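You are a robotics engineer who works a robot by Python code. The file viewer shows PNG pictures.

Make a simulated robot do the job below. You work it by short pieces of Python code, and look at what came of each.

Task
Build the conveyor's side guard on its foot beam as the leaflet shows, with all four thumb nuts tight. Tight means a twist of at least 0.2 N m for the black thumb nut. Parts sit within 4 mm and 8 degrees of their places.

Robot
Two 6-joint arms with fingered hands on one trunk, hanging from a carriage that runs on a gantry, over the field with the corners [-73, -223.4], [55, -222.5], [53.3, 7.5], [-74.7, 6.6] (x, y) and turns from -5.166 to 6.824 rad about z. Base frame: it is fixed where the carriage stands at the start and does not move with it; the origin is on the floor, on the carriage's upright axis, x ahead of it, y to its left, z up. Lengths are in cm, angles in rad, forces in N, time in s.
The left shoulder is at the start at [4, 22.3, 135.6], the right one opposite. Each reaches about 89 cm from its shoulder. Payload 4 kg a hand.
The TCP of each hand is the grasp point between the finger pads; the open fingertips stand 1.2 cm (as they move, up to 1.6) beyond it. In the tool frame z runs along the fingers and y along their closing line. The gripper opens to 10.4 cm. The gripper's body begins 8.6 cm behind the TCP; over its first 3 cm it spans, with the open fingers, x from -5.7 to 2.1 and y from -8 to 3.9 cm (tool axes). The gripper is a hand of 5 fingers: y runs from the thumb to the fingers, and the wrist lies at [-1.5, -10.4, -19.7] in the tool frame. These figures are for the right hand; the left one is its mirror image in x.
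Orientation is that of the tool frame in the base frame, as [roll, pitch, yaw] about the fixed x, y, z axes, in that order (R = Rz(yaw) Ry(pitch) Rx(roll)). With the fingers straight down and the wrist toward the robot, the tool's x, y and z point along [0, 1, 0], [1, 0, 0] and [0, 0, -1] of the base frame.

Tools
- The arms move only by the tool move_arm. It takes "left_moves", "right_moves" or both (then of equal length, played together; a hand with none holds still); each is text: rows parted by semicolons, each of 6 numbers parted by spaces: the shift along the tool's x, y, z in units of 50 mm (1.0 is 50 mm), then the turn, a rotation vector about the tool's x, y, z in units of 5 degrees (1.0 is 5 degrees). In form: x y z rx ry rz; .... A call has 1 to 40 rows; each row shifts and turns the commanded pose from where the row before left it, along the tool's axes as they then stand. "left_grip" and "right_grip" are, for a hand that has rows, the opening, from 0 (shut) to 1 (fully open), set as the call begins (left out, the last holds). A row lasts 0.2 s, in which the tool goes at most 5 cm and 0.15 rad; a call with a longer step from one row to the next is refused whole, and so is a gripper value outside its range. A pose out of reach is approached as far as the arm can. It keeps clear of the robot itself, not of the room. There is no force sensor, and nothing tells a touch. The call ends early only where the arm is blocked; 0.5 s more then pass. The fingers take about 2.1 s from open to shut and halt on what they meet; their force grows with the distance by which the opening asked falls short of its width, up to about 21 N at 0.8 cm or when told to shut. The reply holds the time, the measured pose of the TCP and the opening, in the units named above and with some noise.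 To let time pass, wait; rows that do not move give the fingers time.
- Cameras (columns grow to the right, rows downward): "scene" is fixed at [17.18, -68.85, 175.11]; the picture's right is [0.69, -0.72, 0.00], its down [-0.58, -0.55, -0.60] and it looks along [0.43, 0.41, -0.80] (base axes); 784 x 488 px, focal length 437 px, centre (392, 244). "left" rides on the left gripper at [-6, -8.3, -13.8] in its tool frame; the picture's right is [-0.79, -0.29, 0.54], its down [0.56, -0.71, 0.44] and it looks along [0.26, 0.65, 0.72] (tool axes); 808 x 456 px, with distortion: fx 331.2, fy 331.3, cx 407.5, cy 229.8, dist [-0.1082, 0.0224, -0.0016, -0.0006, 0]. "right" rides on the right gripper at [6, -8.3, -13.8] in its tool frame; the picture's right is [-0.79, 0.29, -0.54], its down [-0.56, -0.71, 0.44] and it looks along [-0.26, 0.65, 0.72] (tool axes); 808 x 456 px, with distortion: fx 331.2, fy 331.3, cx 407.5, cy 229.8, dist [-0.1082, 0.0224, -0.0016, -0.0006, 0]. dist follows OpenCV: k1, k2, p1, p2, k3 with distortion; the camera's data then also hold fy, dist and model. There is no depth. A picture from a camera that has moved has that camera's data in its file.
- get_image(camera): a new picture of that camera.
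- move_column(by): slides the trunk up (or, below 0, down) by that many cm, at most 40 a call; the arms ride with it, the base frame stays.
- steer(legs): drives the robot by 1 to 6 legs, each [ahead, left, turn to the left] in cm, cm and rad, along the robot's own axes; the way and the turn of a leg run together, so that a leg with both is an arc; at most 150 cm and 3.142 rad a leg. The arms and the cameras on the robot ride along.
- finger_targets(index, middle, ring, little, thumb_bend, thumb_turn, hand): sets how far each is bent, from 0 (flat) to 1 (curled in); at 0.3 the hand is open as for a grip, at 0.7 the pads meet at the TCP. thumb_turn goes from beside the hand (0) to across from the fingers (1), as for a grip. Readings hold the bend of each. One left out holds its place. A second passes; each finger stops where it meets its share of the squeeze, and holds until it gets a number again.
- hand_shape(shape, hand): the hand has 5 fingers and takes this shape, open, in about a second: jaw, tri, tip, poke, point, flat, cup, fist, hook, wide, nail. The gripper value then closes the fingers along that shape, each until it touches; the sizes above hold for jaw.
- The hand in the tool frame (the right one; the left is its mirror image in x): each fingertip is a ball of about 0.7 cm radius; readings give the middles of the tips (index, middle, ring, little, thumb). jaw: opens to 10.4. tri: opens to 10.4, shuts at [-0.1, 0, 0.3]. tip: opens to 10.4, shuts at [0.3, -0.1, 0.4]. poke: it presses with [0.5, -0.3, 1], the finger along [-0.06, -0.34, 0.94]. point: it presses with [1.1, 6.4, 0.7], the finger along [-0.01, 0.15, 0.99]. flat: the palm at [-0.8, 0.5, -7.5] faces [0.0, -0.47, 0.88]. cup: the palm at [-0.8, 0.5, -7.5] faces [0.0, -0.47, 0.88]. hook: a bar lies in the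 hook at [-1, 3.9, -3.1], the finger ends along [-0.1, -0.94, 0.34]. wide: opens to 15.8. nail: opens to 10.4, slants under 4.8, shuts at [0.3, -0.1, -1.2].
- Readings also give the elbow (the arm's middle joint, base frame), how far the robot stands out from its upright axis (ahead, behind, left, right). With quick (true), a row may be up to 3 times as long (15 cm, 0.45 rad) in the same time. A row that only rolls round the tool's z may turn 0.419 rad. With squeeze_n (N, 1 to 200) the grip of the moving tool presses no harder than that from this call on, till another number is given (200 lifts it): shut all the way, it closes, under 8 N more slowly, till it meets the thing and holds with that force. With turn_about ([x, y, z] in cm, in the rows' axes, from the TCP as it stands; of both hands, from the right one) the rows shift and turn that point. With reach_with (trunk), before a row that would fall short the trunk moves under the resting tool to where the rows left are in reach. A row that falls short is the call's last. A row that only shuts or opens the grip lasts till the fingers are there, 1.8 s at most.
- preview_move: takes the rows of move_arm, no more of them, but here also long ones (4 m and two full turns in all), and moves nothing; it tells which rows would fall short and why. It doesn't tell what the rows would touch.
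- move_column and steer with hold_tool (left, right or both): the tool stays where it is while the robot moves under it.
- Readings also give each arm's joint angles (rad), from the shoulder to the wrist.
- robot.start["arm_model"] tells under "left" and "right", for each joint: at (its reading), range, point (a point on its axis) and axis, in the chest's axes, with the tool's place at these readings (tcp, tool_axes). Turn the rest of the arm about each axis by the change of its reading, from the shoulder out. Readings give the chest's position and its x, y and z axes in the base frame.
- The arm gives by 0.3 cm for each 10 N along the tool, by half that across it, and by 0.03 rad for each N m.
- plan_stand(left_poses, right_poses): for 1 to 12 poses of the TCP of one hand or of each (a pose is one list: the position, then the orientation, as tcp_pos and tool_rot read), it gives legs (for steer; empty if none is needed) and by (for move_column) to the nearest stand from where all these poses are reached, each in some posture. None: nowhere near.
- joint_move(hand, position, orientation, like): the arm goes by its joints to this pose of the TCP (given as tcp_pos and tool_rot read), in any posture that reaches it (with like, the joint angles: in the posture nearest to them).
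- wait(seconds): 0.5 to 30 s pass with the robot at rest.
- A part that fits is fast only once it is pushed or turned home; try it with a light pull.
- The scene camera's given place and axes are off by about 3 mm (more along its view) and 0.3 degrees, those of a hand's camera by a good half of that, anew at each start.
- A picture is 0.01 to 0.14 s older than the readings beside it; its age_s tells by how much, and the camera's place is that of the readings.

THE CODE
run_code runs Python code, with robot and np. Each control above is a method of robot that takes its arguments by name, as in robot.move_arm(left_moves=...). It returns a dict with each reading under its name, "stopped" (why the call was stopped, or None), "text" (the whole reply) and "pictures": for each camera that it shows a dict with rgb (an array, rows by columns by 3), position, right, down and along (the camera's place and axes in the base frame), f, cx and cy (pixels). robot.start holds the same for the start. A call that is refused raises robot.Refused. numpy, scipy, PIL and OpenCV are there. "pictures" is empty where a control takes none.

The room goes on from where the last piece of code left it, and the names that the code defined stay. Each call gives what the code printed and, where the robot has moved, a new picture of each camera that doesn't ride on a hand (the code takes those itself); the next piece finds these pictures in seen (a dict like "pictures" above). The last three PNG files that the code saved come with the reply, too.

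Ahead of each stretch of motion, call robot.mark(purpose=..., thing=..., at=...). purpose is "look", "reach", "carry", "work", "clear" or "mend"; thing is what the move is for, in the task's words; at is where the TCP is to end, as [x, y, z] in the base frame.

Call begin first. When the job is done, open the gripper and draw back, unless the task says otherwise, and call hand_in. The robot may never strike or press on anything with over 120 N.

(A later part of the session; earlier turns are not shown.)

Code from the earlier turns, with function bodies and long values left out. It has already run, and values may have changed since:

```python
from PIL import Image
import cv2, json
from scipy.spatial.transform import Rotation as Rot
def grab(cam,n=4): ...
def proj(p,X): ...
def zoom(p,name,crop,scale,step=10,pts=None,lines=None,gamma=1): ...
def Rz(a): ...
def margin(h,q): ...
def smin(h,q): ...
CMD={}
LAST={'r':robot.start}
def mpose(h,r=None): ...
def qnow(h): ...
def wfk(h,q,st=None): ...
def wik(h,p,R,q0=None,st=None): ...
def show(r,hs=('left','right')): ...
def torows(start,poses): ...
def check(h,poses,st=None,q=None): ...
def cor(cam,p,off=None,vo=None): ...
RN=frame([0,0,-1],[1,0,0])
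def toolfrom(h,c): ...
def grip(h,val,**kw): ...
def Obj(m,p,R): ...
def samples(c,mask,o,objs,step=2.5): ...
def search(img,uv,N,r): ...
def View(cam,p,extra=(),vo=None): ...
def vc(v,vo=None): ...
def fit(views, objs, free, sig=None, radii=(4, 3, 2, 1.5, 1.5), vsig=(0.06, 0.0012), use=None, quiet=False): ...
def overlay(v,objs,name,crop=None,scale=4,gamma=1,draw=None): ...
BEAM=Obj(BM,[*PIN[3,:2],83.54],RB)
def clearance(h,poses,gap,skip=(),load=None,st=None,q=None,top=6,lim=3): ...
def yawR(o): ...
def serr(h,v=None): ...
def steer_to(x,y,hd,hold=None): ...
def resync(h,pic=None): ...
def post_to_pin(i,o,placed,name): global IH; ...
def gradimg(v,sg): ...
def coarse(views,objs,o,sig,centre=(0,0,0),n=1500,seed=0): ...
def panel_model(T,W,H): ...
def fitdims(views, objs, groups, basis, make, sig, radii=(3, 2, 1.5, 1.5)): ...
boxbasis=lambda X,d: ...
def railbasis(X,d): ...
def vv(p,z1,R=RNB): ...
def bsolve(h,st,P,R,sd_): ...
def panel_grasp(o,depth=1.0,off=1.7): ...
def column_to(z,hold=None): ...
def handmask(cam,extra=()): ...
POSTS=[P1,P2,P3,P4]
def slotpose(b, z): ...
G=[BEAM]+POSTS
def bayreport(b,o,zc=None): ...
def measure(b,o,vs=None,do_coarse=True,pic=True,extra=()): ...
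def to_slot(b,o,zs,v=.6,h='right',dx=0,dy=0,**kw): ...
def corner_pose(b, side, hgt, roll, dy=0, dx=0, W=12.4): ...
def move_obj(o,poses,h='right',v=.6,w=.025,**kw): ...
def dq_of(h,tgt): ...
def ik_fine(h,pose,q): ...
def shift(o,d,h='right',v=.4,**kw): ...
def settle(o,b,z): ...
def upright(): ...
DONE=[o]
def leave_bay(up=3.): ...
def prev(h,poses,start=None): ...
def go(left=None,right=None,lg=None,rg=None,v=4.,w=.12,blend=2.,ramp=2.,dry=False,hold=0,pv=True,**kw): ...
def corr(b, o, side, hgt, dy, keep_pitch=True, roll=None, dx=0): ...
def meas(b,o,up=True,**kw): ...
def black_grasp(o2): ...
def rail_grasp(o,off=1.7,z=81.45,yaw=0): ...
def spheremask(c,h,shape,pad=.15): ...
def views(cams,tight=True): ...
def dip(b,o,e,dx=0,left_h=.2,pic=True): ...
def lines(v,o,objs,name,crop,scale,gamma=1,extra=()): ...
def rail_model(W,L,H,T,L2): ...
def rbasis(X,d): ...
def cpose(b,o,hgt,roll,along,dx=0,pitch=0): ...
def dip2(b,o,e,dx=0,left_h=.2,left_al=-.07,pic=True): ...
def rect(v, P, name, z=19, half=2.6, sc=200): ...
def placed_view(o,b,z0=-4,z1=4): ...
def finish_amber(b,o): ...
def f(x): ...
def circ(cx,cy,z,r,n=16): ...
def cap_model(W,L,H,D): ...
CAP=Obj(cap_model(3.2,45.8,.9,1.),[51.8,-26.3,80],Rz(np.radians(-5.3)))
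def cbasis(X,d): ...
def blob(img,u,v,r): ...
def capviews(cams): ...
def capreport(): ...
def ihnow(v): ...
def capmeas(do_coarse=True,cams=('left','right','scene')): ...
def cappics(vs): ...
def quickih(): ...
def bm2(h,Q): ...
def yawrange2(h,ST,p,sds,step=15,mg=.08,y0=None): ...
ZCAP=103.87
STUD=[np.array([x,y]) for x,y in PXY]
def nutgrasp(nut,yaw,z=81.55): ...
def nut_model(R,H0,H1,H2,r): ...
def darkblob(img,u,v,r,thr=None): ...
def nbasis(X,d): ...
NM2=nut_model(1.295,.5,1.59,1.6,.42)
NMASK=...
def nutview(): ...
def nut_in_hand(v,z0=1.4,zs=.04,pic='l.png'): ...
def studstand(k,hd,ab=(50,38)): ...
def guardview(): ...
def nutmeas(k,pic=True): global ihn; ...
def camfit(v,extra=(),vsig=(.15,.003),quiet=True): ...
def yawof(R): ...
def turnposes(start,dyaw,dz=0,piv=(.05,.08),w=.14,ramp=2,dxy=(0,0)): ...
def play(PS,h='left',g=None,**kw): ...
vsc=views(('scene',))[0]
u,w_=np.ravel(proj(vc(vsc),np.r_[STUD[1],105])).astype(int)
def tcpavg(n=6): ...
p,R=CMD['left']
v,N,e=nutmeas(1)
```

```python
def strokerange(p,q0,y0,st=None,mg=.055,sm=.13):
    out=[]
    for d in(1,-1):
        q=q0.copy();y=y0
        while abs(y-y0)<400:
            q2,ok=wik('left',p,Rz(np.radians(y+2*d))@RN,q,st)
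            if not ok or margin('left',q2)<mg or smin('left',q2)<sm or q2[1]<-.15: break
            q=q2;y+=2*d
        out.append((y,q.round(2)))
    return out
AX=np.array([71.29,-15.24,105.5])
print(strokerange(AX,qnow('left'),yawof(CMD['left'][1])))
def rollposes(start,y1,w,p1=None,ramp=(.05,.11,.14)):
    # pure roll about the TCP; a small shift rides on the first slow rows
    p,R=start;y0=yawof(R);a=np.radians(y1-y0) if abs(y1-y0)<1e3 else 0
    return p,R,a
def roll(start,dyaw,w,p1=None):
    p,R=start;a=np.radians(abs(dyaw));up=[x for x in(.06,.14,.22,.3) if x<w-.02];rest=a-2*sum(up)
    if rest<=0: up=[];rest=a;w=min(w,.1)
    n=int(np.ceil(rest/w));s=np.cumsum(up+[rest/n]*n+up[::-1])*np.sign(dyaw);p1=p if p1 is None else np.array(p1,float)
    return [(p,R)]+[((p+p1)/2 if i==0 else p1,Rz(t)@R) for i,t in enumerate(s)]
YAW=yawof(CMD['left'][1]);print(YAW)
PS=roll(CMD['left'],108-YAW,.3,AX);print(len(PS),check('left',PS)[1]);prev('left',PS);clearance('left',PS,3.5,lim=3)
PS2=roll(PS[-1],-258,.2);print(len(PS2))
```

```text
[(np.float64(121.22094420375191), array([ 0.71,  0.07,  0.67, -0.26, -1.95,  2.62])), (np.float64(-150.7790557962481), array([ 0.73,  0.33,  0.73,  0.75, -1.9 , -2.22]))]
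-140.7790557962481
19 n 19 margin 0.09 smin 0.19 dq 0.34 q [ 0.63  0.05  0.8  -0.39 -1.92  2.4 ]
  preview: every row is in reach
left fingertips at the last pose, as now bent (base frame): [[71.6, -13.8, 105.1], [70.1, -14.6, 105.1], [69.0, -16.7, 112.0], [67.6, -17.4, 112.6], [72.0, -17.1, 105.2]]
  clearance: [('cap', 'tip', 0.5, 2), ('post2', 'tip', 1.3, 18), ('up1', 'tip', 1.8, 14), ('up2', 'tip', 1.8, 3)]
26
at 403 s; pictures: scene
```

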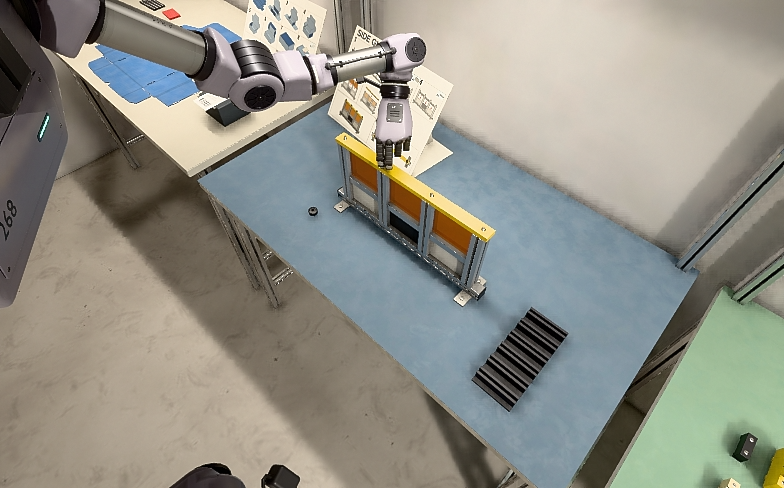

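```python
YHI,YLO=115.,-146.
def wind(p1=None,y=None):
    global YAW
    y=YHI if y is None else y
    play(roll(CMD['left'],y-YAW,.3,p1),g=.34);YAW=y
def drive(y=None,w=.2):
    global YAW
    y=YLO if y is None else y
    play(roll(CMD['left'],y-YAW,w),g=0);YAW=y
def openmask(v):
    m=np.zeros_like(v['mask']);cv2.fillPoly(m,[np.array([[340,240],[372,280],[384,312],[400,326],[420,322],[436,323],[448,335],[450,380],[340,380]],np.int32)],1);return m
def nutheight(k,z0,pic=True,opn=True):
    v=guardview()
    if opn: cv2.fillPoly(v['mask'],[np.array([[380,180],[420,225],[430,260],[452,300],[452,365],[400,385],[340,300]],np.int32)],1)
    pt2,Rt2=camfit(v);w=dict(v,mask=openmask(v) if opn else cv2.fillPoly(np.zeros_like(v['mask']),[NMASK],1))
    N=Obj(NM2,np.r_[STUD[k],z0],np.eye(3))
    coarse([w],[N],N,[.03,.03,.12,1e-4,1e-4,1e-4],n=300)
    vo=w['vo'].copy();c1=vc(w)
    # keep the camera fixed at its fitted place
    for r in(2,1.5,1.2):
        X,uv,Nn=samples(c1,w['mask'],N,[N]);off,wt=search(w['img'],uv,Nn,r);W=N['p']+X
        J=np.stack([((proj(c1,W+1e-3*d)-uv)*Nn).sum(1)/1e-3 for d in np.eye(3)],1);ww=np.sqrt(wt/(1+(off/.7)**2))
        A=np.vstack([J*ww[:,None]/.7,np.diag([1/.02,1/.02,1/.5])]);b=np.r_[off*ww/.7,(STUD[k]-N['p'][:2])/.02,0]
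        N['p']=N['p']+np.linalg.lstsq(A,b,rcond=None)[0];N['R']=np.eye(3)
    print('  tcp',pt2.round(2),'cmd',CMD['left'][0].round(2),'nut',N['p'].round(3),'over cap %.3f'%(N['p'][2]-ZCAP),'in tool',(Rt2.T@(N['p']-pt2)).round(2))
    if pic: overlay(w,[CAP,N],'l.png',(360,240,490,360),9,gamma=.55)
    return v,N
robot.mark(purpose='work',thing='black thumb nut',at=[71.4,-15.4,105.5])
wind(AX)
v,N=nutheight(1,104.35)
```

```text
t 408.7 stopped None stand [  8.78 -19.46  -0.59 156.13]
  left [ 71.52 -15.55 105.54] [-3.134, 0.0, -2.708] gap 3.66 err [ 0.23 -0.31  0.04] rot [-0.4 -0.2 -0.2] q [ 0.68  0.06  0.72 -0.32 -1.93  2.52]
  coarse [-0.03  0.04  0.05] [ 0. -0.  0.]
  tcp [ 71.44 -15.52 105.42] cmd [ 71.29 -15.24 105.5 ] nut [ 71.404 -15.41  104.446] over cap 0.576 in tool [-0.02  0.13  0.97]
at 409 s; pictures: scene, l.png
```

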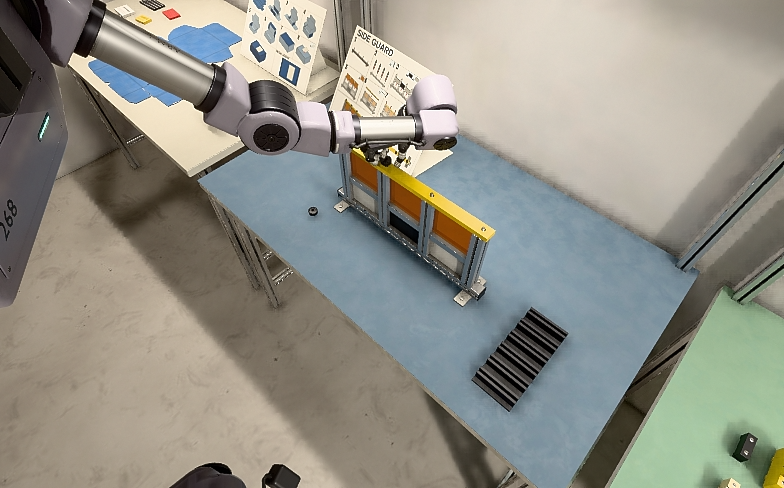

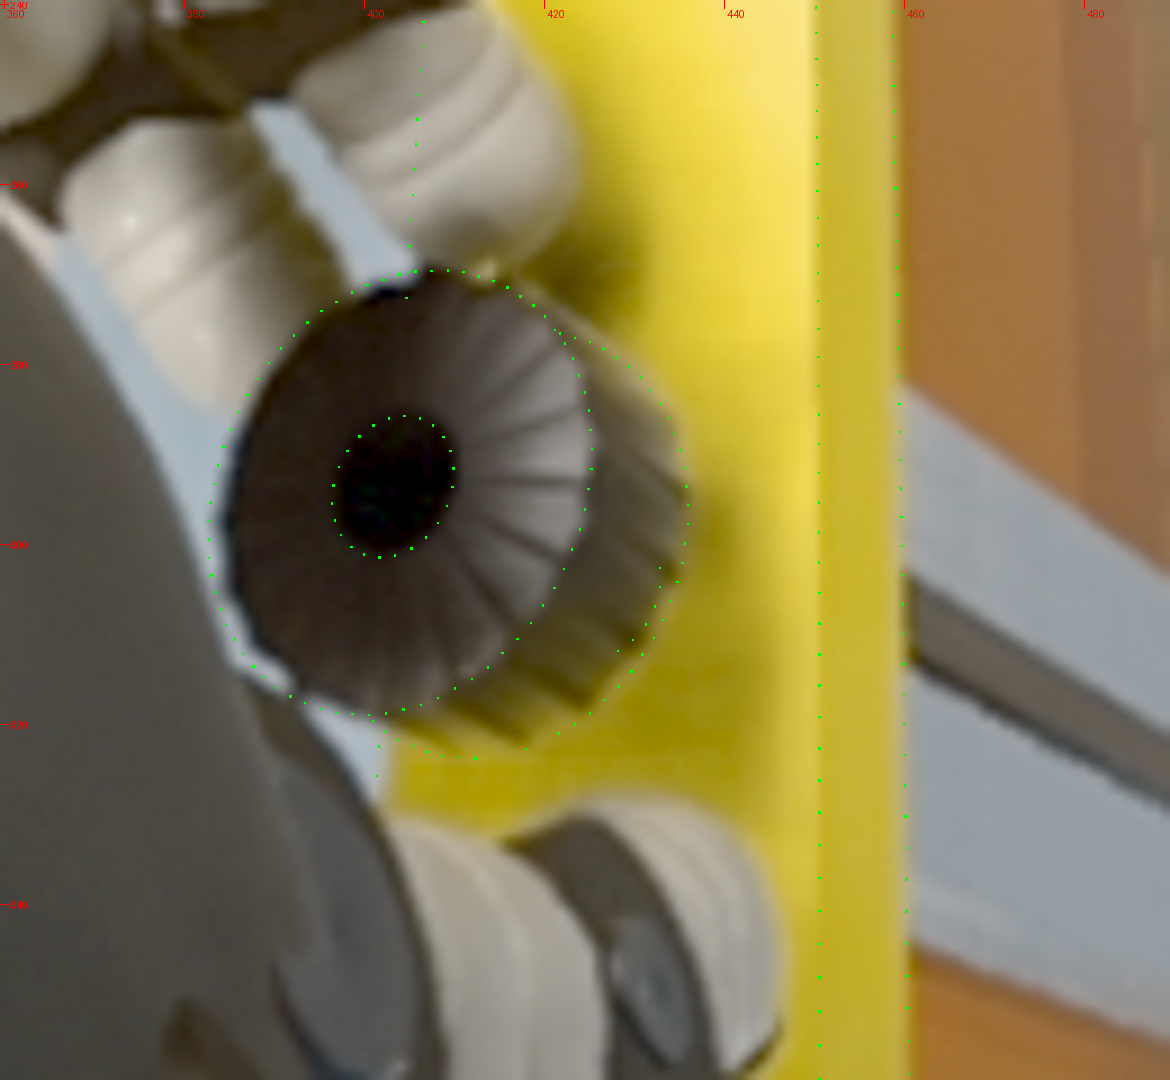

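```python
def lag():
    q=qnow('left');Rm=wfk('left',q)[1];Rr=mpose('left')[1]
    print('  lag deg (joints, reading): %.2f %.2f'%tuple((yawof(x)-yawof(CMD['left'][1])+180)%360-180 for x in(Rm,Rr)),'tips',[LAST['r']['left_fingertips'][i] for i in(0,1,4)],'q',q)
drive();lag()
ve=guardview();zoom(ve['p'],'e.png',(360,240,490,360),8,20,gamma=.55)
wind();v,N=nutheight(1,104.3)
```

```text
t 416.1 stopped None stand [  8.74 -19.46  -0.59 156.13]
  left [ 71.58 -15.44 105.38] [3.136, 0.0, -0.98] gap 1.8 err [ 0.29 -0.2  -0.12] rot [-0.2  0.3 -0.1] q [ 0.71  0.34  0.75  0.8  -1.87 -2.15]
  lag deg (joints, reading): -0.12 -0.15 tips [[-0.71, 1.57, 0.36], [0.98, 1.29, 0.41], [-0.05, -1.77, 0.18]] q [ 0.71   0.344  0.752  0.796 -1.874 -2.147]
t 421.6 stopped None stand [  8.75 -19.46  -0.59 156.13]
  left [ 71.58 -15.45 105.42] [-3.137, -0.003, -2.711] gap 3.6 err [ 0.29 -0.21 -0.08] rot [-0.3  0.  -0.3] q [ 0.68  0.06  0.71 -0.32 -1.93  2.51]
  coarse [-0.02  0.1   0.09] [ 0.  0. -0.]
  tcp [ 71.42 -15.43 105.48] cmd [ 71.29 -15.24 105.5 ] nut [ 71.42  -15.392 104.448] over cap 0.578 in tool [-0.02  0.05  1.04]
at 422 s; pictures: scene, e.png, l.png
```

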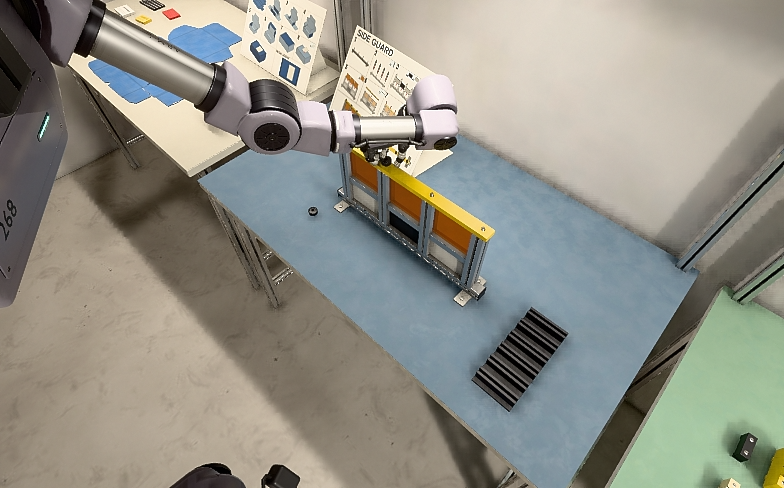

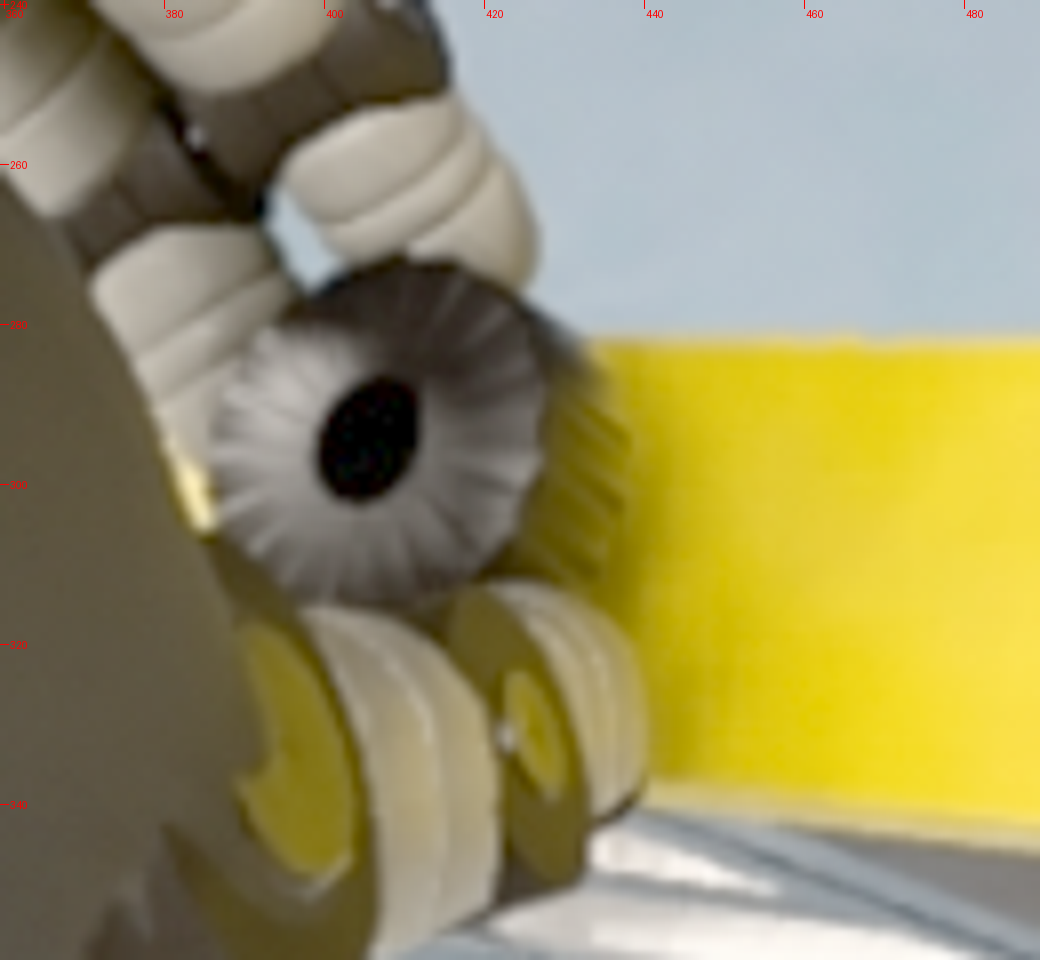

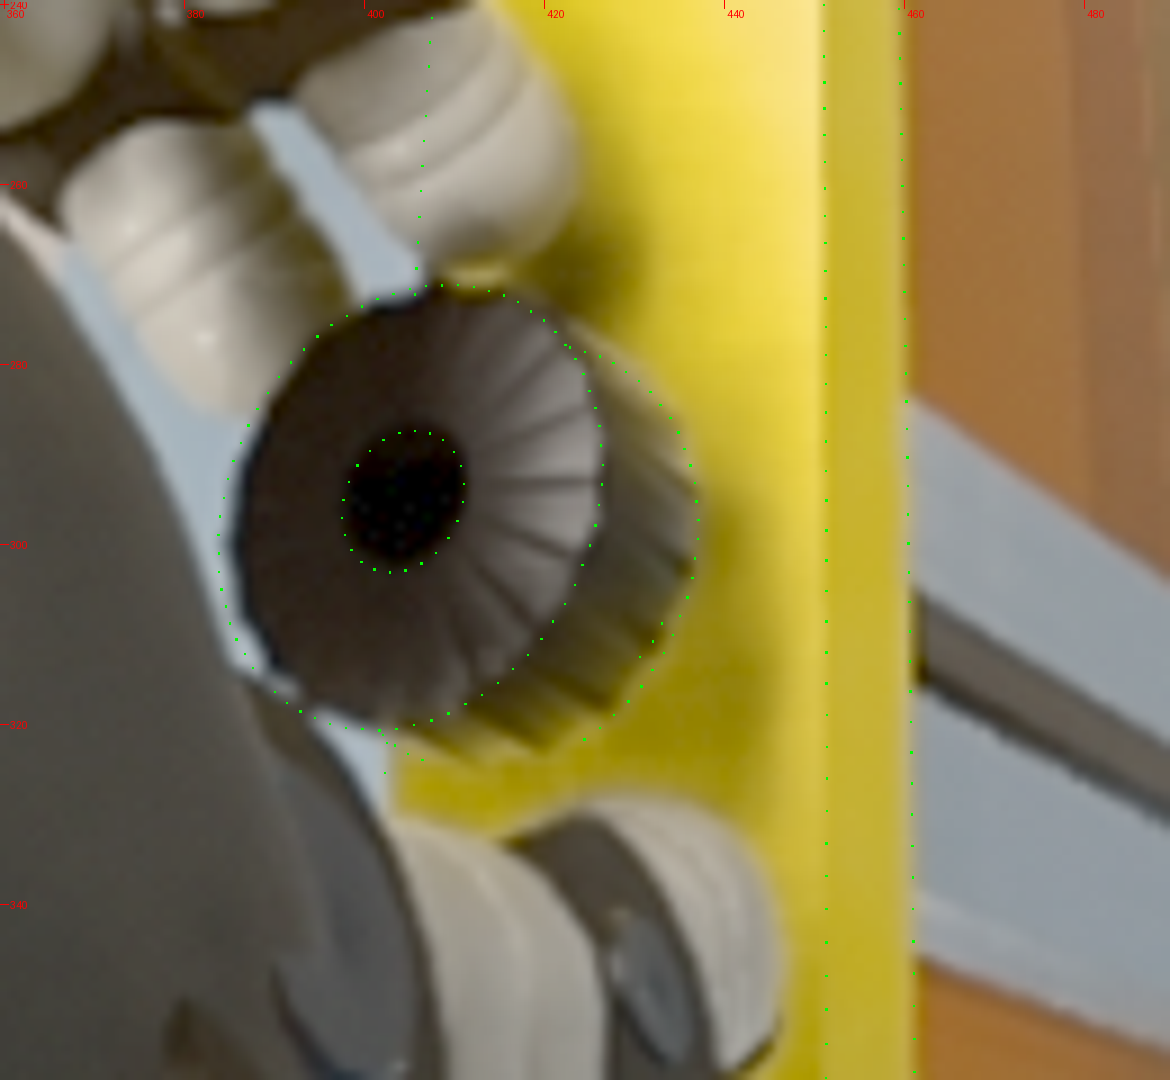

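```python
def scenenut(k,name=None):
    ps=grab('scene',6);c=cor('scene',ps);u,w_=np.round(np.ravel(proj(c,np.r_[STUD[k],105]))).astype(int)
    return cv2.resize((255*(ps['rgb'][w_-14:w_+14,u-14:u+14]/255.)**.7).astype(np.uint8),None,fx=14,fy=14,interpolation=cv2.INTER_CUBIC)
HIST=[(v,scenenut(1))]
drive();lag()
wind();v,N=nutheight(1,104.3);HIST.append((v,scenenut(1)))
Image.fromarray(np.hstack([h[1] for h in HIST])).save('s.png')
```

```text
t 428.3 stopped None stand [  8.74 -19.43  -0.59 156.13]
  left [ 71.55 -15.45 105.42] [3.135, -0.01, -0.985] gap 1.66 err [ 0.26 -0.21 -0.08] rot [-0.7 -0.  -0.4] q [ 0.7   0.35  0.77  0.81 -1.88 -2.15]
  lag deg (joints, reading): -0.46 -0.44 tips [[-0.69, 1.61, 0.42], [0.98, 1.25, 0.43], [-0.13, -1.73, 0.23]] q [ 0.702  0.347  0.768  0.806 -1.878 -2.15 ]
t 433.9 stopped None stand [  8.75 -19.46  -0.59 156.13]
  left [ 71.56 -15.51 105.41] [-3.136, -0.001, -2.709] gap 3.58 err [ 0.27 -0.27 -0.09] rot [-0.3 -0.1 -0.2] q [ 0.68  0.06  0.72 -0.32 -1.93  2.51]
  coarse [-0.    0.06 -0.  ] [-0.  0.  0.]
  tcp [ 71.44 -15.49 105.48] cmd [ 71.29 -15.24 105.5 ] nut [ 71.417 -15.393 104.317] over cap 0.447 in tool [-0.02  0.11  1.16]
at 434 s; pictures: scene, l.png, s.png
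```

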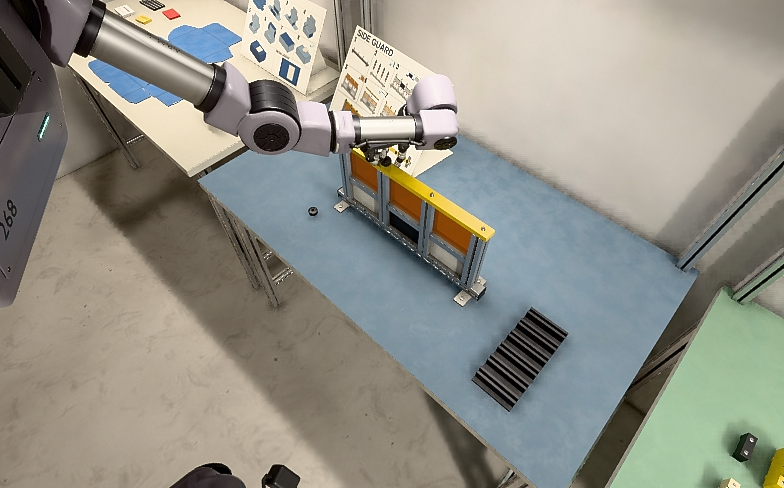

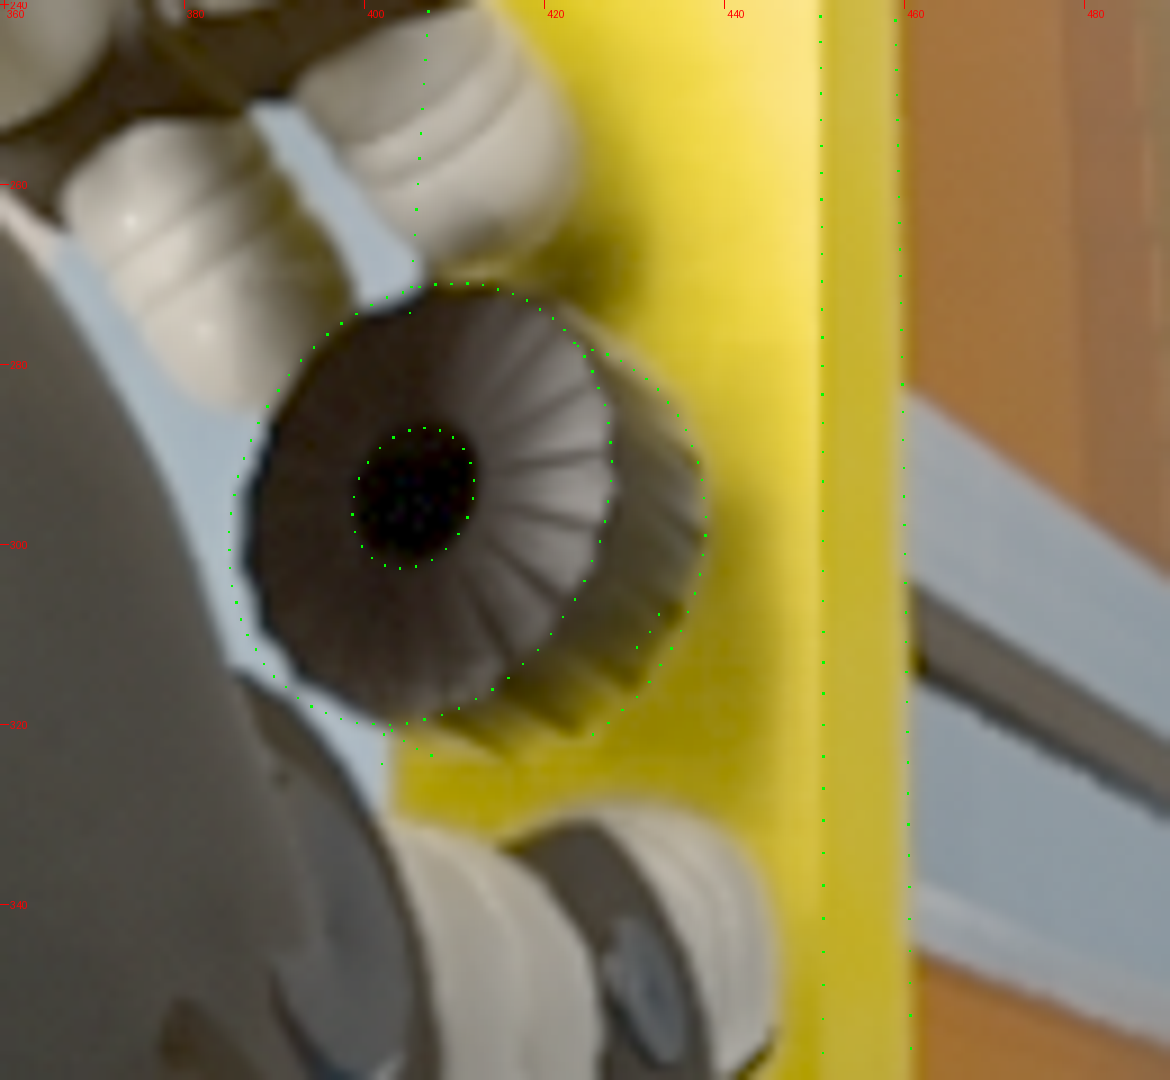

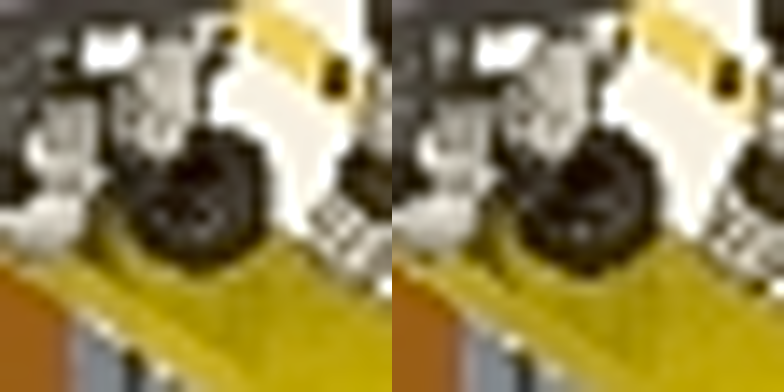

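```python
def crop(v,box=(372,250,452,335),s=5,g=.55):
    return cv2.resize((255*(v['p']['rgb'][box[1]:box[3],box[0]:box[2]]/255.)**g).astype(np.uint8),None,fx=s,fy=s,interpolation=cv2.INTER_CUBIC)
ENDS=[];z=N['p'][2]
for i in range(3):
    drive();lag();ENDS.append(crop(guardview()))
    wind();v,N=nutheight(1,z-.08,pic=False);z=N['p'][2];HIST.append((v,scenenut(1)))
Image.fromarray(np.vstack([np.hstack(ENDS),np.hstack([crop(h[0]) for h in HIST[-3:]])])).save('e.png')
Image.fromarray(np.hstack([h[1] for h in HIST])).save('s.png')
```

```text
t 440.3 stopped None stand [  8.75 -19.46  -0.59 156.12]
  left [ 71.36 -15.5  105.51] [3.136, -0.005, -0.987] gap 1.52 err [ 0.07 -0.26  0.01] rot [-0.4  0.1 -0.6] q [ 0.7   0.35  0.76  0.8  -1.88 -2.15]
  lag deg (joints, reading): -0.46 -0.55 tips [[-0.71, 1.6, 0.49], [1.03, 1.46, 0.39], [-0.18, -1.56, 0.24]] q [ 0.705  0.347  0.763  0.801 -1.88  -2.15 ]
t 445.8 stopped None stand [  8.75 -19.46  -0.59 156.13]
  left [ 71.35 -15.52 105.47] [-3.139, 0.0, -2.716] gap 3.5 err [ 0.06 -0.28 -0.03] rot [-0.1 -0.1 -0.6] q [ 0.68  0.06  0.72 -0.32 -1.93  2.51]
  coarse [ 0.02  0.1  -0.03] [0. 0. 0.]
  tcp [ 71.41 -15.37 105.4 ] cmd [ 71.29 -15.24 105.5 ] nut [ 71.432 -15.374 104.243] over cap 0.373 in tool [-0.02 -0.    1.15]
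t 452.2 stopped None stand [  8.73 -19.45  -0.59 156.13]
  left [ 71.37 -15.48 105.47] [3.137, -0.005, -0.988] gap 1.51 err [ 0.08 -0.24 -0.03] rot [-0.4  0.1 -0.6] q [ 0.71  0.35  0.76  0.79 -1.88 -2.15]
  lag deg (joints, reading): -0.56 -0.61 tips [[-0.63, 1.53, 0.45], [1.05, 1.42, 0.42], [0.02, -1.71, 0.31]] q [ 0.707  0.346  0.757  0.794 -1.878 -2.154]
t 457.7 stopped None stand [  8.75 -19.46  -0.59 156.13]
  left [ 71.34 -15.55 105.51] [-3.14, 0.003, -2.715] gap 3.65 err [ 0.05 -0.31  0.01] rot [-0.  -0.2 -0.6] q [ 0.68  0.05  0.72 -0.33 -1.93  2.51]
  coarse [ 0.02  0.1  -0.03] [0. 0. 0.]
  tcp [ 71.39 -15.41 105.4 ] cmd [ 71.29 -15.24 105.5 ] nut [ 71.433 -15.374 104.137] over cap 0.267 in tool [-0.05  0.02  1.27]
t 463.9 stopped None stand [  8.78 -19.45  -0.59 156.12]
  left [ 71.52 -15.37 105.52] [3.133, -0.008, -0.991] gap 1.48 err [ 0.23 -0.13  0.02] rot [-0.7  0.2 -0.8] q [ 0.7   0.35  0.76  0.8  -1.88 -2.15]
  lag deg (joints, reading): -0.56 -0.78 tips [[-0.68, 1.39, 0.33], [1.0, 0.92, 0.21], [-0.36, -1.31, 0.2]] q [ 0.705  0.346  0.759  0.801 -1.878 -2.154]
t 469.4 stopped None stand [  8.75 -19.46  -0.59 156.13]
  left [ 71.48 -15.36 105.52] [-3.14, 0.004, -2.717] gap 3.7 err [ 0.19 -0.12  0.02] rot [ 0.  -0.2 -0.7] q [ 0.67  0.05  0.72 -0.33 -1.93  2.51]
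  coarse [ 0.03  0.08 -0.07] [0. 0. 0.]
  tcp [ 71.38 -15.38 105.24] cmd [ 71.29 -15.24 105.5 ] nut [ 71.429 -15.383 104.016] over cap 0.146 in tool [-0.04 -0.01  1.22]
at 469 s; pictures: scene, e.png, s.png
```

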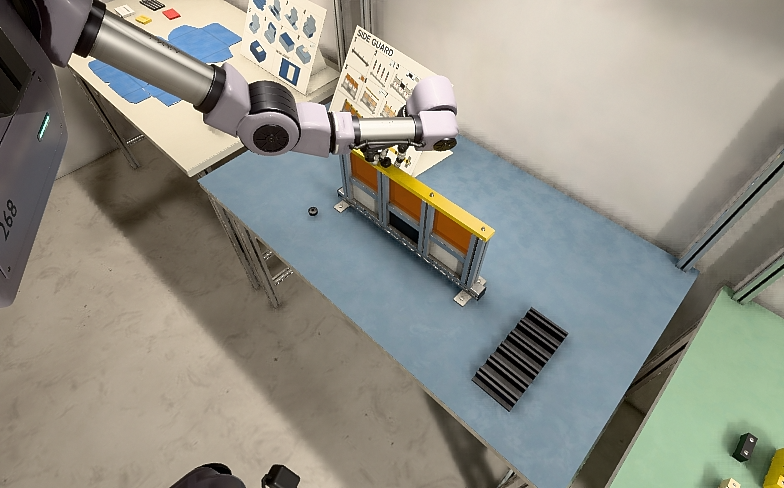

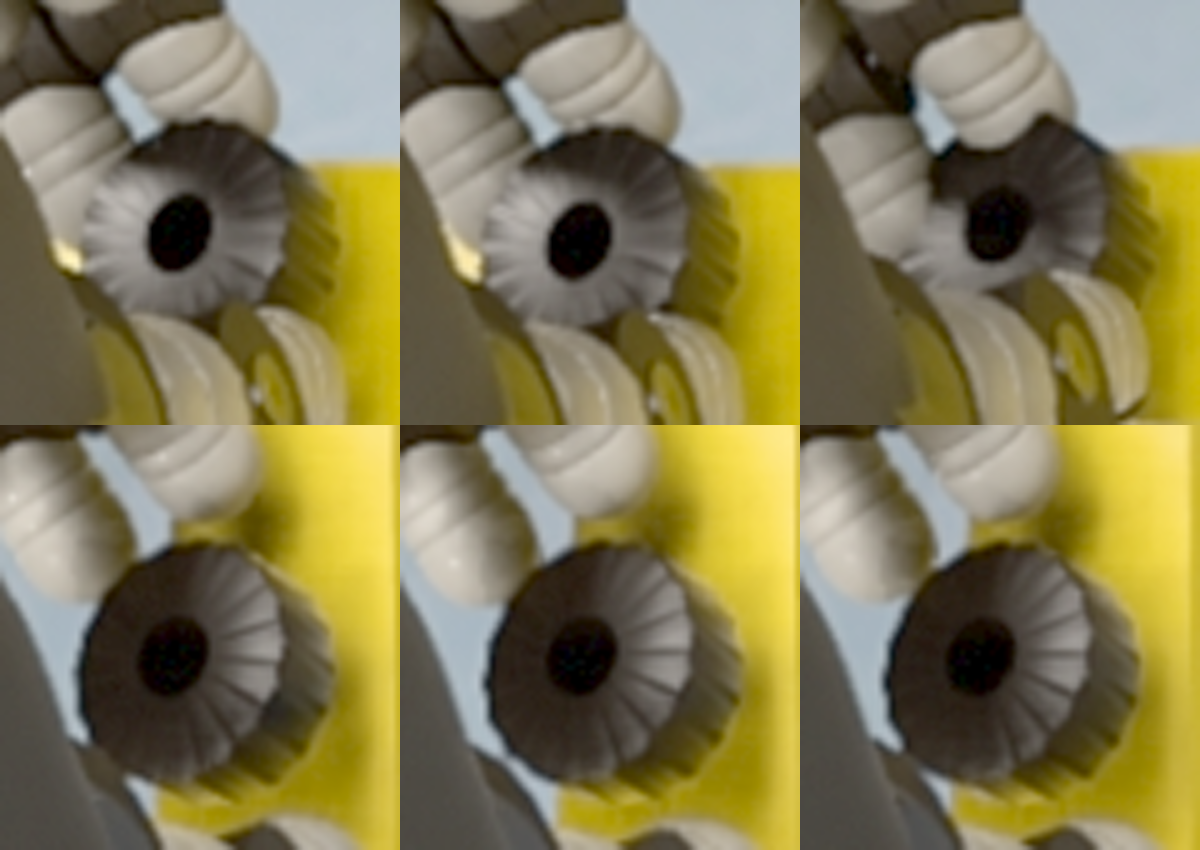

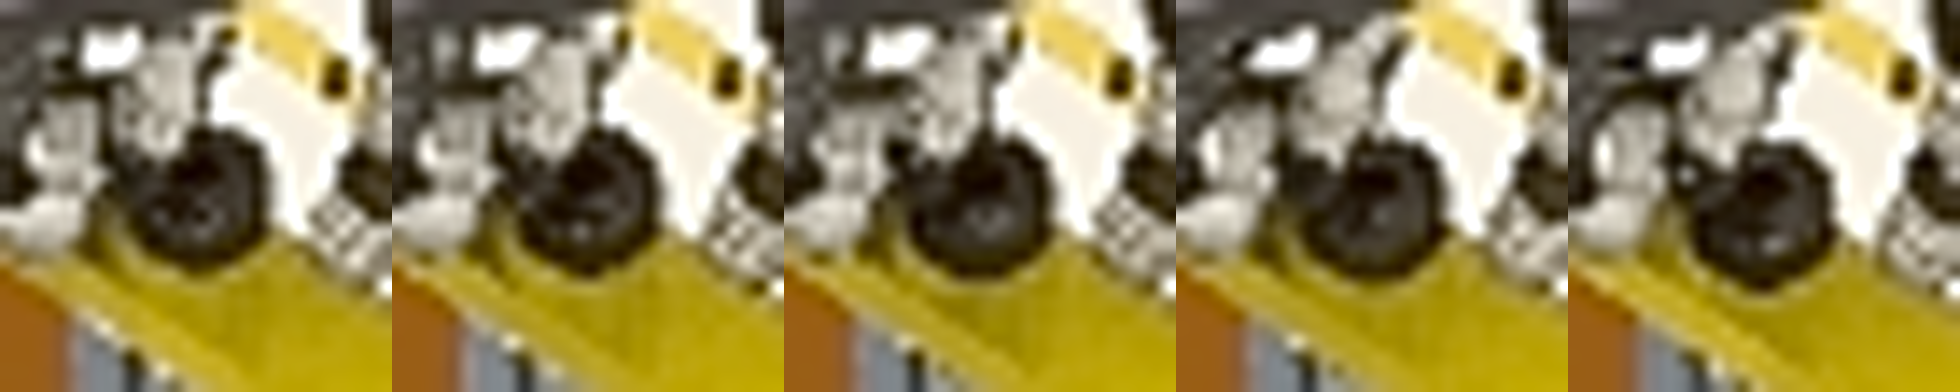

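```python
def nutfit2(k,z0,v=None):
    v=v or guardview();cv2.fillPoly(v['mask'],[np.array([[380,180],[420,225],[430,260],[452,300],[452,365],[400,385],[340,300]],np.int32)],1)
    sc=View('scene',grab('scene',6),[]);sc['mask']=np.maximum(spheremask(vc(sc),'left',sc['mask'].shape,pad=0),spheremask(vc(sc),'right',sc['mask'].shape))
    upright();objs=G+DONE
    fit([v,sc],objs,[],use=[CAP,BEAM]+POSTS,radii=(3,2,1.5,1.2),vsig=(.15,.002),quiet=True)
    N=Obj(NM2,np.r_[STUD[k],z0],np.eye(3));w=dict(v,mask=openmask(v));cs=[vc(w),vc(sc)]
    for r in(2,1.5,1.2):
        A=[];b=[]
        for vv_,c1 in zip((w,sc),cs):
            X,uv,Nn=samples(c1,vv_['mask'],N,[N])
            if len(X)<2: continue
            off,wt=search(vv_['img'],uv,Nn,r);W=N['p']+X
            J=np.stack([((proj(c1,W+1e-3*d)-uv)*Nn).sum(1)/1e-3 for d in np.eye(3)],1);J=np.c_[J,np.zeros((len(J),2))];out=np.sign(((uv-np.ravel(proj(c1,N['p']+[0,0,1])))*Nn).sum(1))*(np.hypot(X[:,0],X[:,1])>.7);J[:,3+(vv_ is sc)]=out
            ww=np.sqrt(wt/(1+(off/.7)**2));A.append(J*ww[:,None]/.7);b.append(off*ww/.7)
        A=np.vstack(A+[np.diag([1/.1,1/.1,1/.5,1,1])]);x=np.linalg.lstsq(A,np.r_[np.concatenate(b),(STUD[k]-N['p'][:2])/.1,0,0,0],rcond=None)[0];N['p']=N['p']+x[:3]
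    print('  nut',N['p'].round(3),'+-',np.sqrt(np.diag(np.linalg.inv(A.T@A)))[:3].round(3),'over cap %.3f'%(N['p'][2]-ZCAP),'edge bias',x[3:].round(2),'vo',v['vo'][:3].round(2),np.degrees(v['vo'][3:]).round(2))
    u,w_=np.round(np.ravel(proj(cs[1],np.r_[STUD[k],105]))).astype(int)
    overlay(sc,[CAP,N],'s.png',(u-18,w_-18,u+18,w_+18),24,gamma=.7);overlay(w,[CAP,N],'l.png',(360,240,490,360),8,gamma=.55)
    return N
N=nutfit2(1,104.0)
Image.fromarray(cv2.resize(np.hstack(ENDS[1:]),None,fx=2,fy=2,interpolation=cv2.INTER_CUBIC)).save('e.png')
print(toolfrom('left',grab('left',1))[0],wfk('left',qnow('left'))[0],LAST['r']['left_fingertips'])
```

```text
nut [ 71.375 -15.341 103.914] +- [0.022 0.016 0.034] over cap 0.044 edge bias [-0.24 -0.05] vo [ 0.03 -0.01  0.19] [0.07 0.13 0.06]
[ 71.481 -15.464 105.37 ] [ 71.387 -15.459 105.407] [[-0.8, 2.47, 0.37], [1.03, 2.53, 0.45], [2.58, -0.71, -5.62], [4.22, -0.9, -6.16], [-0.11, -2.62, 0.28]]
at 469 s; pictures: s.png, l.png, e.png
```

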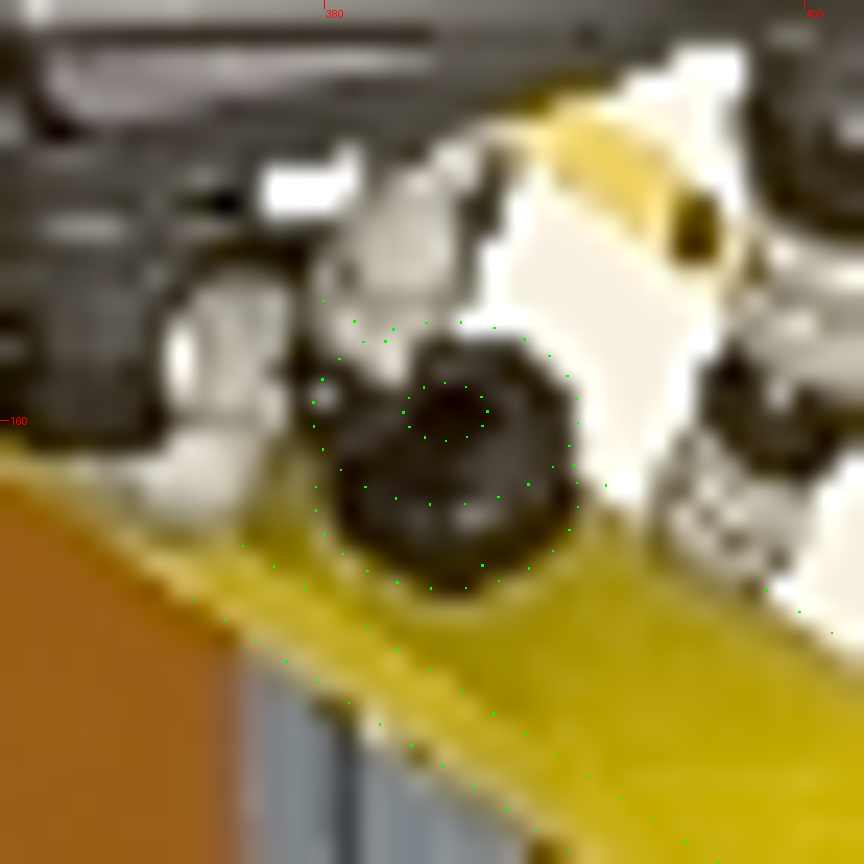

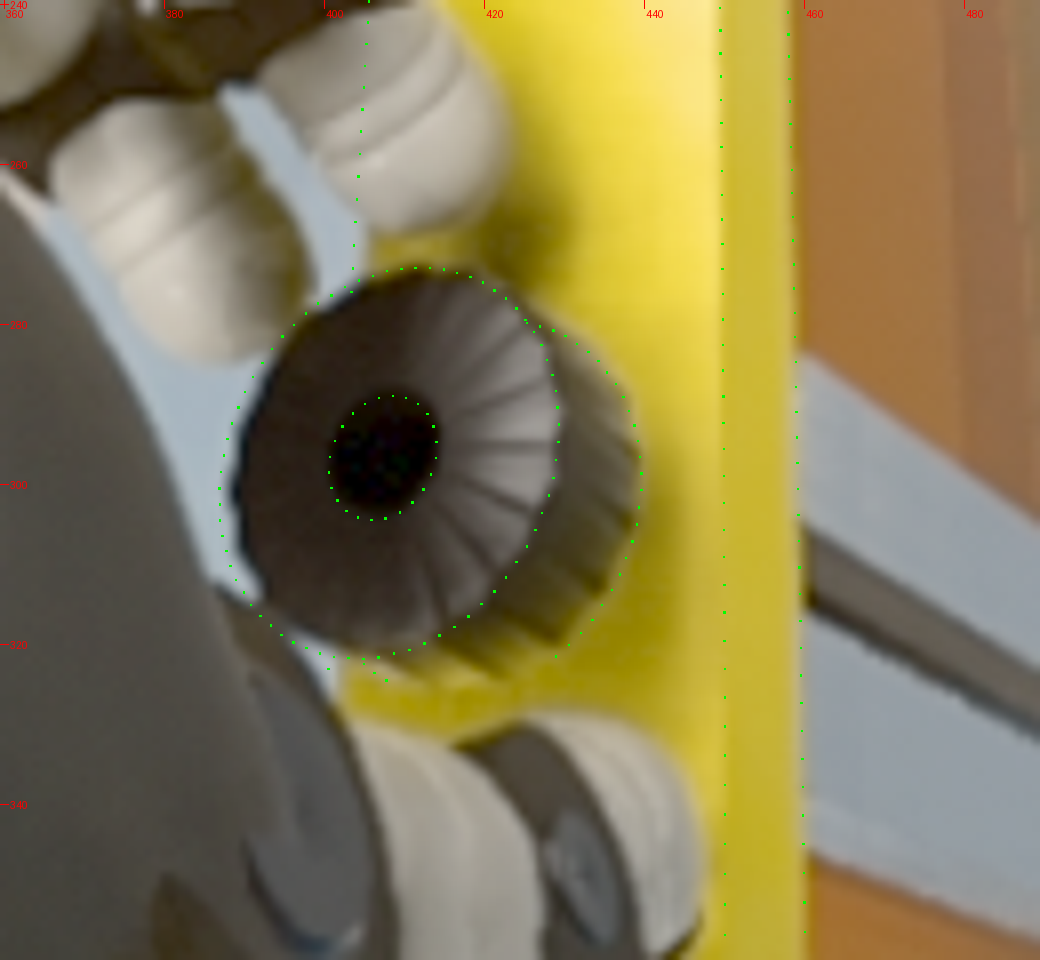

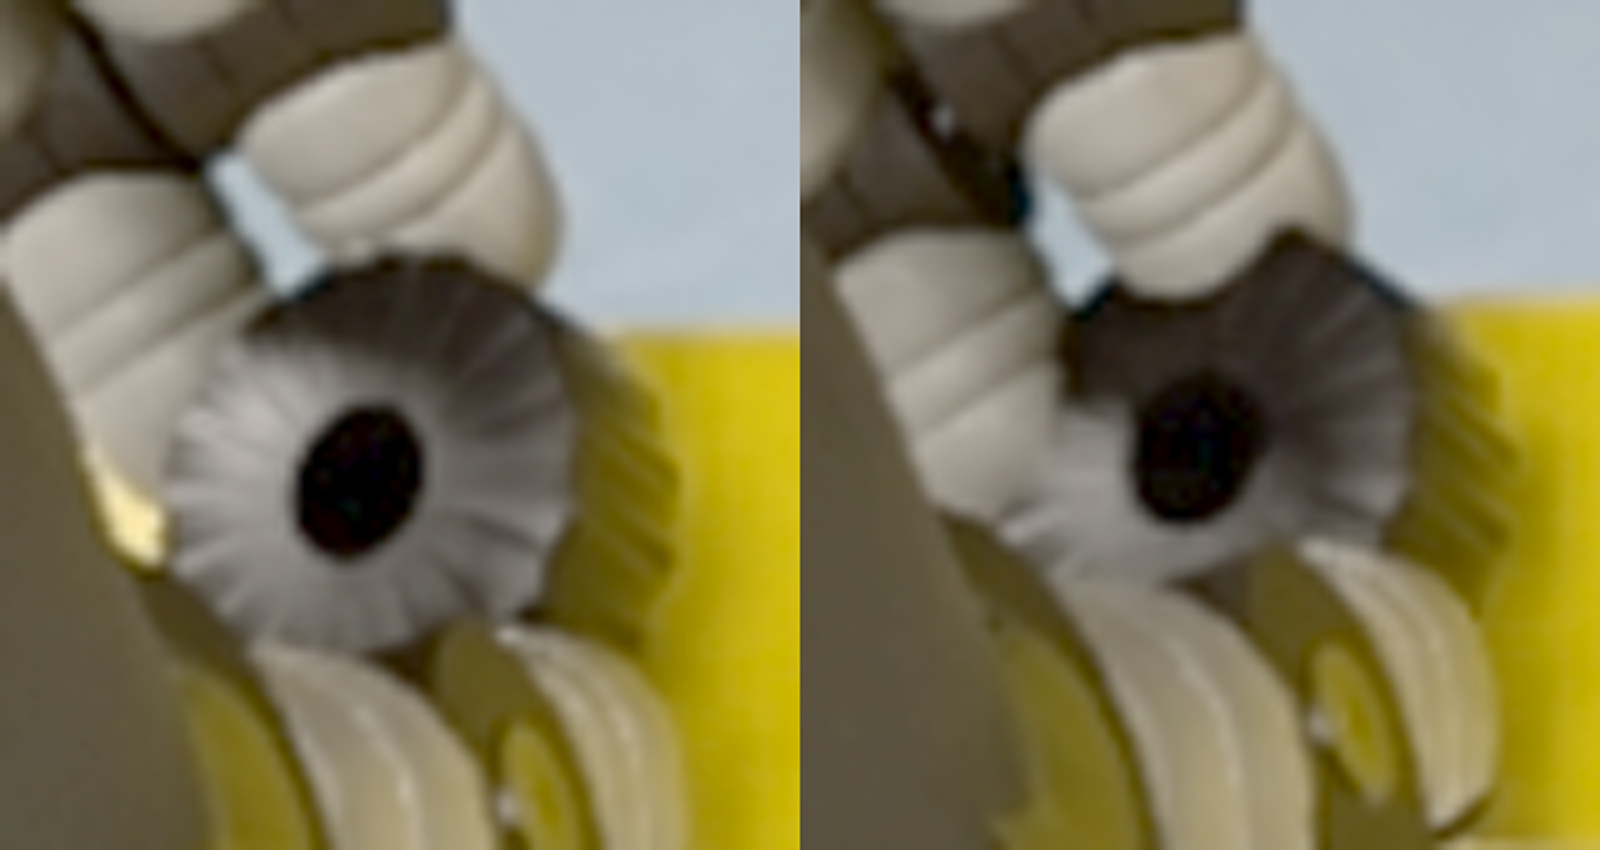

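```python
def snap(tag):
    v=guardview();pt2,Rt2=camfit(v);e=np.degrees(Rot.from_matrix(Rt2@CMD['left'][1].T).as_rotvec())
    print(tag,'cam: pos',(pt2-CMD['left'][0]).round(2),'rot',e.round(2),'tips',[LAST['r']['left_fingertips'][i] for i in(0,1,4)],'q',qnow('left'));return v
p,R=CMD['left']
play([(p+[0,0,-.12],R)])
grip('left',0);T=[snap('gripped')]
play(roll(CMD['left'],-20,.07)[1:]);YAW-=20;T.append(snap('-20'))
play(roll(CMD['left'],-40,.07)[1:]);YAW-=40;T.append(snap('-60'))
Image.fromarray(np.hstack([crop(v,s=6) for v in T])).save('e.png')
```

```text
t 469.9 stopped None stand [  8.76 -19.46  -0.59 156.13]
  left [ 71.52 -15.42 105.35] [-3.141, 0.002, -2.719] gap 3.7 err [ 0.23 -0.18 -0.03] rot [ 0.  -0.1 -0.8] q [ 0.68  0.05  0.72 -0.33 -1.93  2.51]
t 472.0 stopped None stand [  8.76 -19.46  -0.59 156.13]
  left [ 71.54 -15.42 105.36] [-3.141, 0.004, -2.719] gap 1.85 err [ 0.25 -0.18 -0.02] rot [ 0.1 -0.2 -0.8] q [ 0.68  0.05  0.72 -0.33 -1.92  2.51]
  tips [[-0.61, 1.72, 0.37], [0.95, 1.61, 0.47], [2.74, -0.65, -6.48], [4.27, -0.81, -6.77], [-0.05, -1.61, 0.28]] bend [0.62, 0.64, 1.0, 1.0, 0.63, 1.0]
gripped cam: pos [ 0.12 -0.16 -0.18] rot [-0.19 -0.15 -0.69] tips [[-0.61, 1.72, 0.37], [0.95, 1.61, 0.47], [-0.05, -1.61, 0.28]] q [ 0.675  0.054  0.719 -0.33  -1.925  2.508]
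t 473.4 stopped None stand [  8.75 -19.47  -0.59 156.13]
  left [ 71.4  -15.48 105.38] [-3.138, -0.005, -3.062] gap 1.69 err [ 0.11 -0.24  0.  ] rot [-0.2  0.3 -0.4] q [ 0.55  0.02  0.92 -0.5  -1.86  2.17]
-20 cam: pos [ 0.01 -0.15 -0.13] rot [-0.3   0.18 -0.15] tips [[-0.61, 1.72, 0.37], [1.02, 1.45, 0.34], [-0.28, -1.63, 0.27]] q [ 0.548  0.023  0.916 -0.497 -1.855  2.175]
t 475.6 stopped None stand [  8.71 -19.28  -0.59 156.28]
  left [ 71.08 -15.4  105.34] [3.141, -0.002, 2.529] gap 1.34 err [-0.21 -0.16 -0.04] rot [ 0.1  0.1 -0.1] q [ 0.3   0.01  1.28 -0.64 -1.56  1.55]
-60 cam: pos [-0.29 -0.24  0.07] rot [-0.1   0.06  0.39] tips [[-0.61, 1.72, 0.37], [1.0, 0.96, 0.12], [-0.08, -1.47, 0.23]] q [ 0.3    0.009  1.279 -0.635 -1.564  1.546]
at 476 s; pictures: scene, e.png
```

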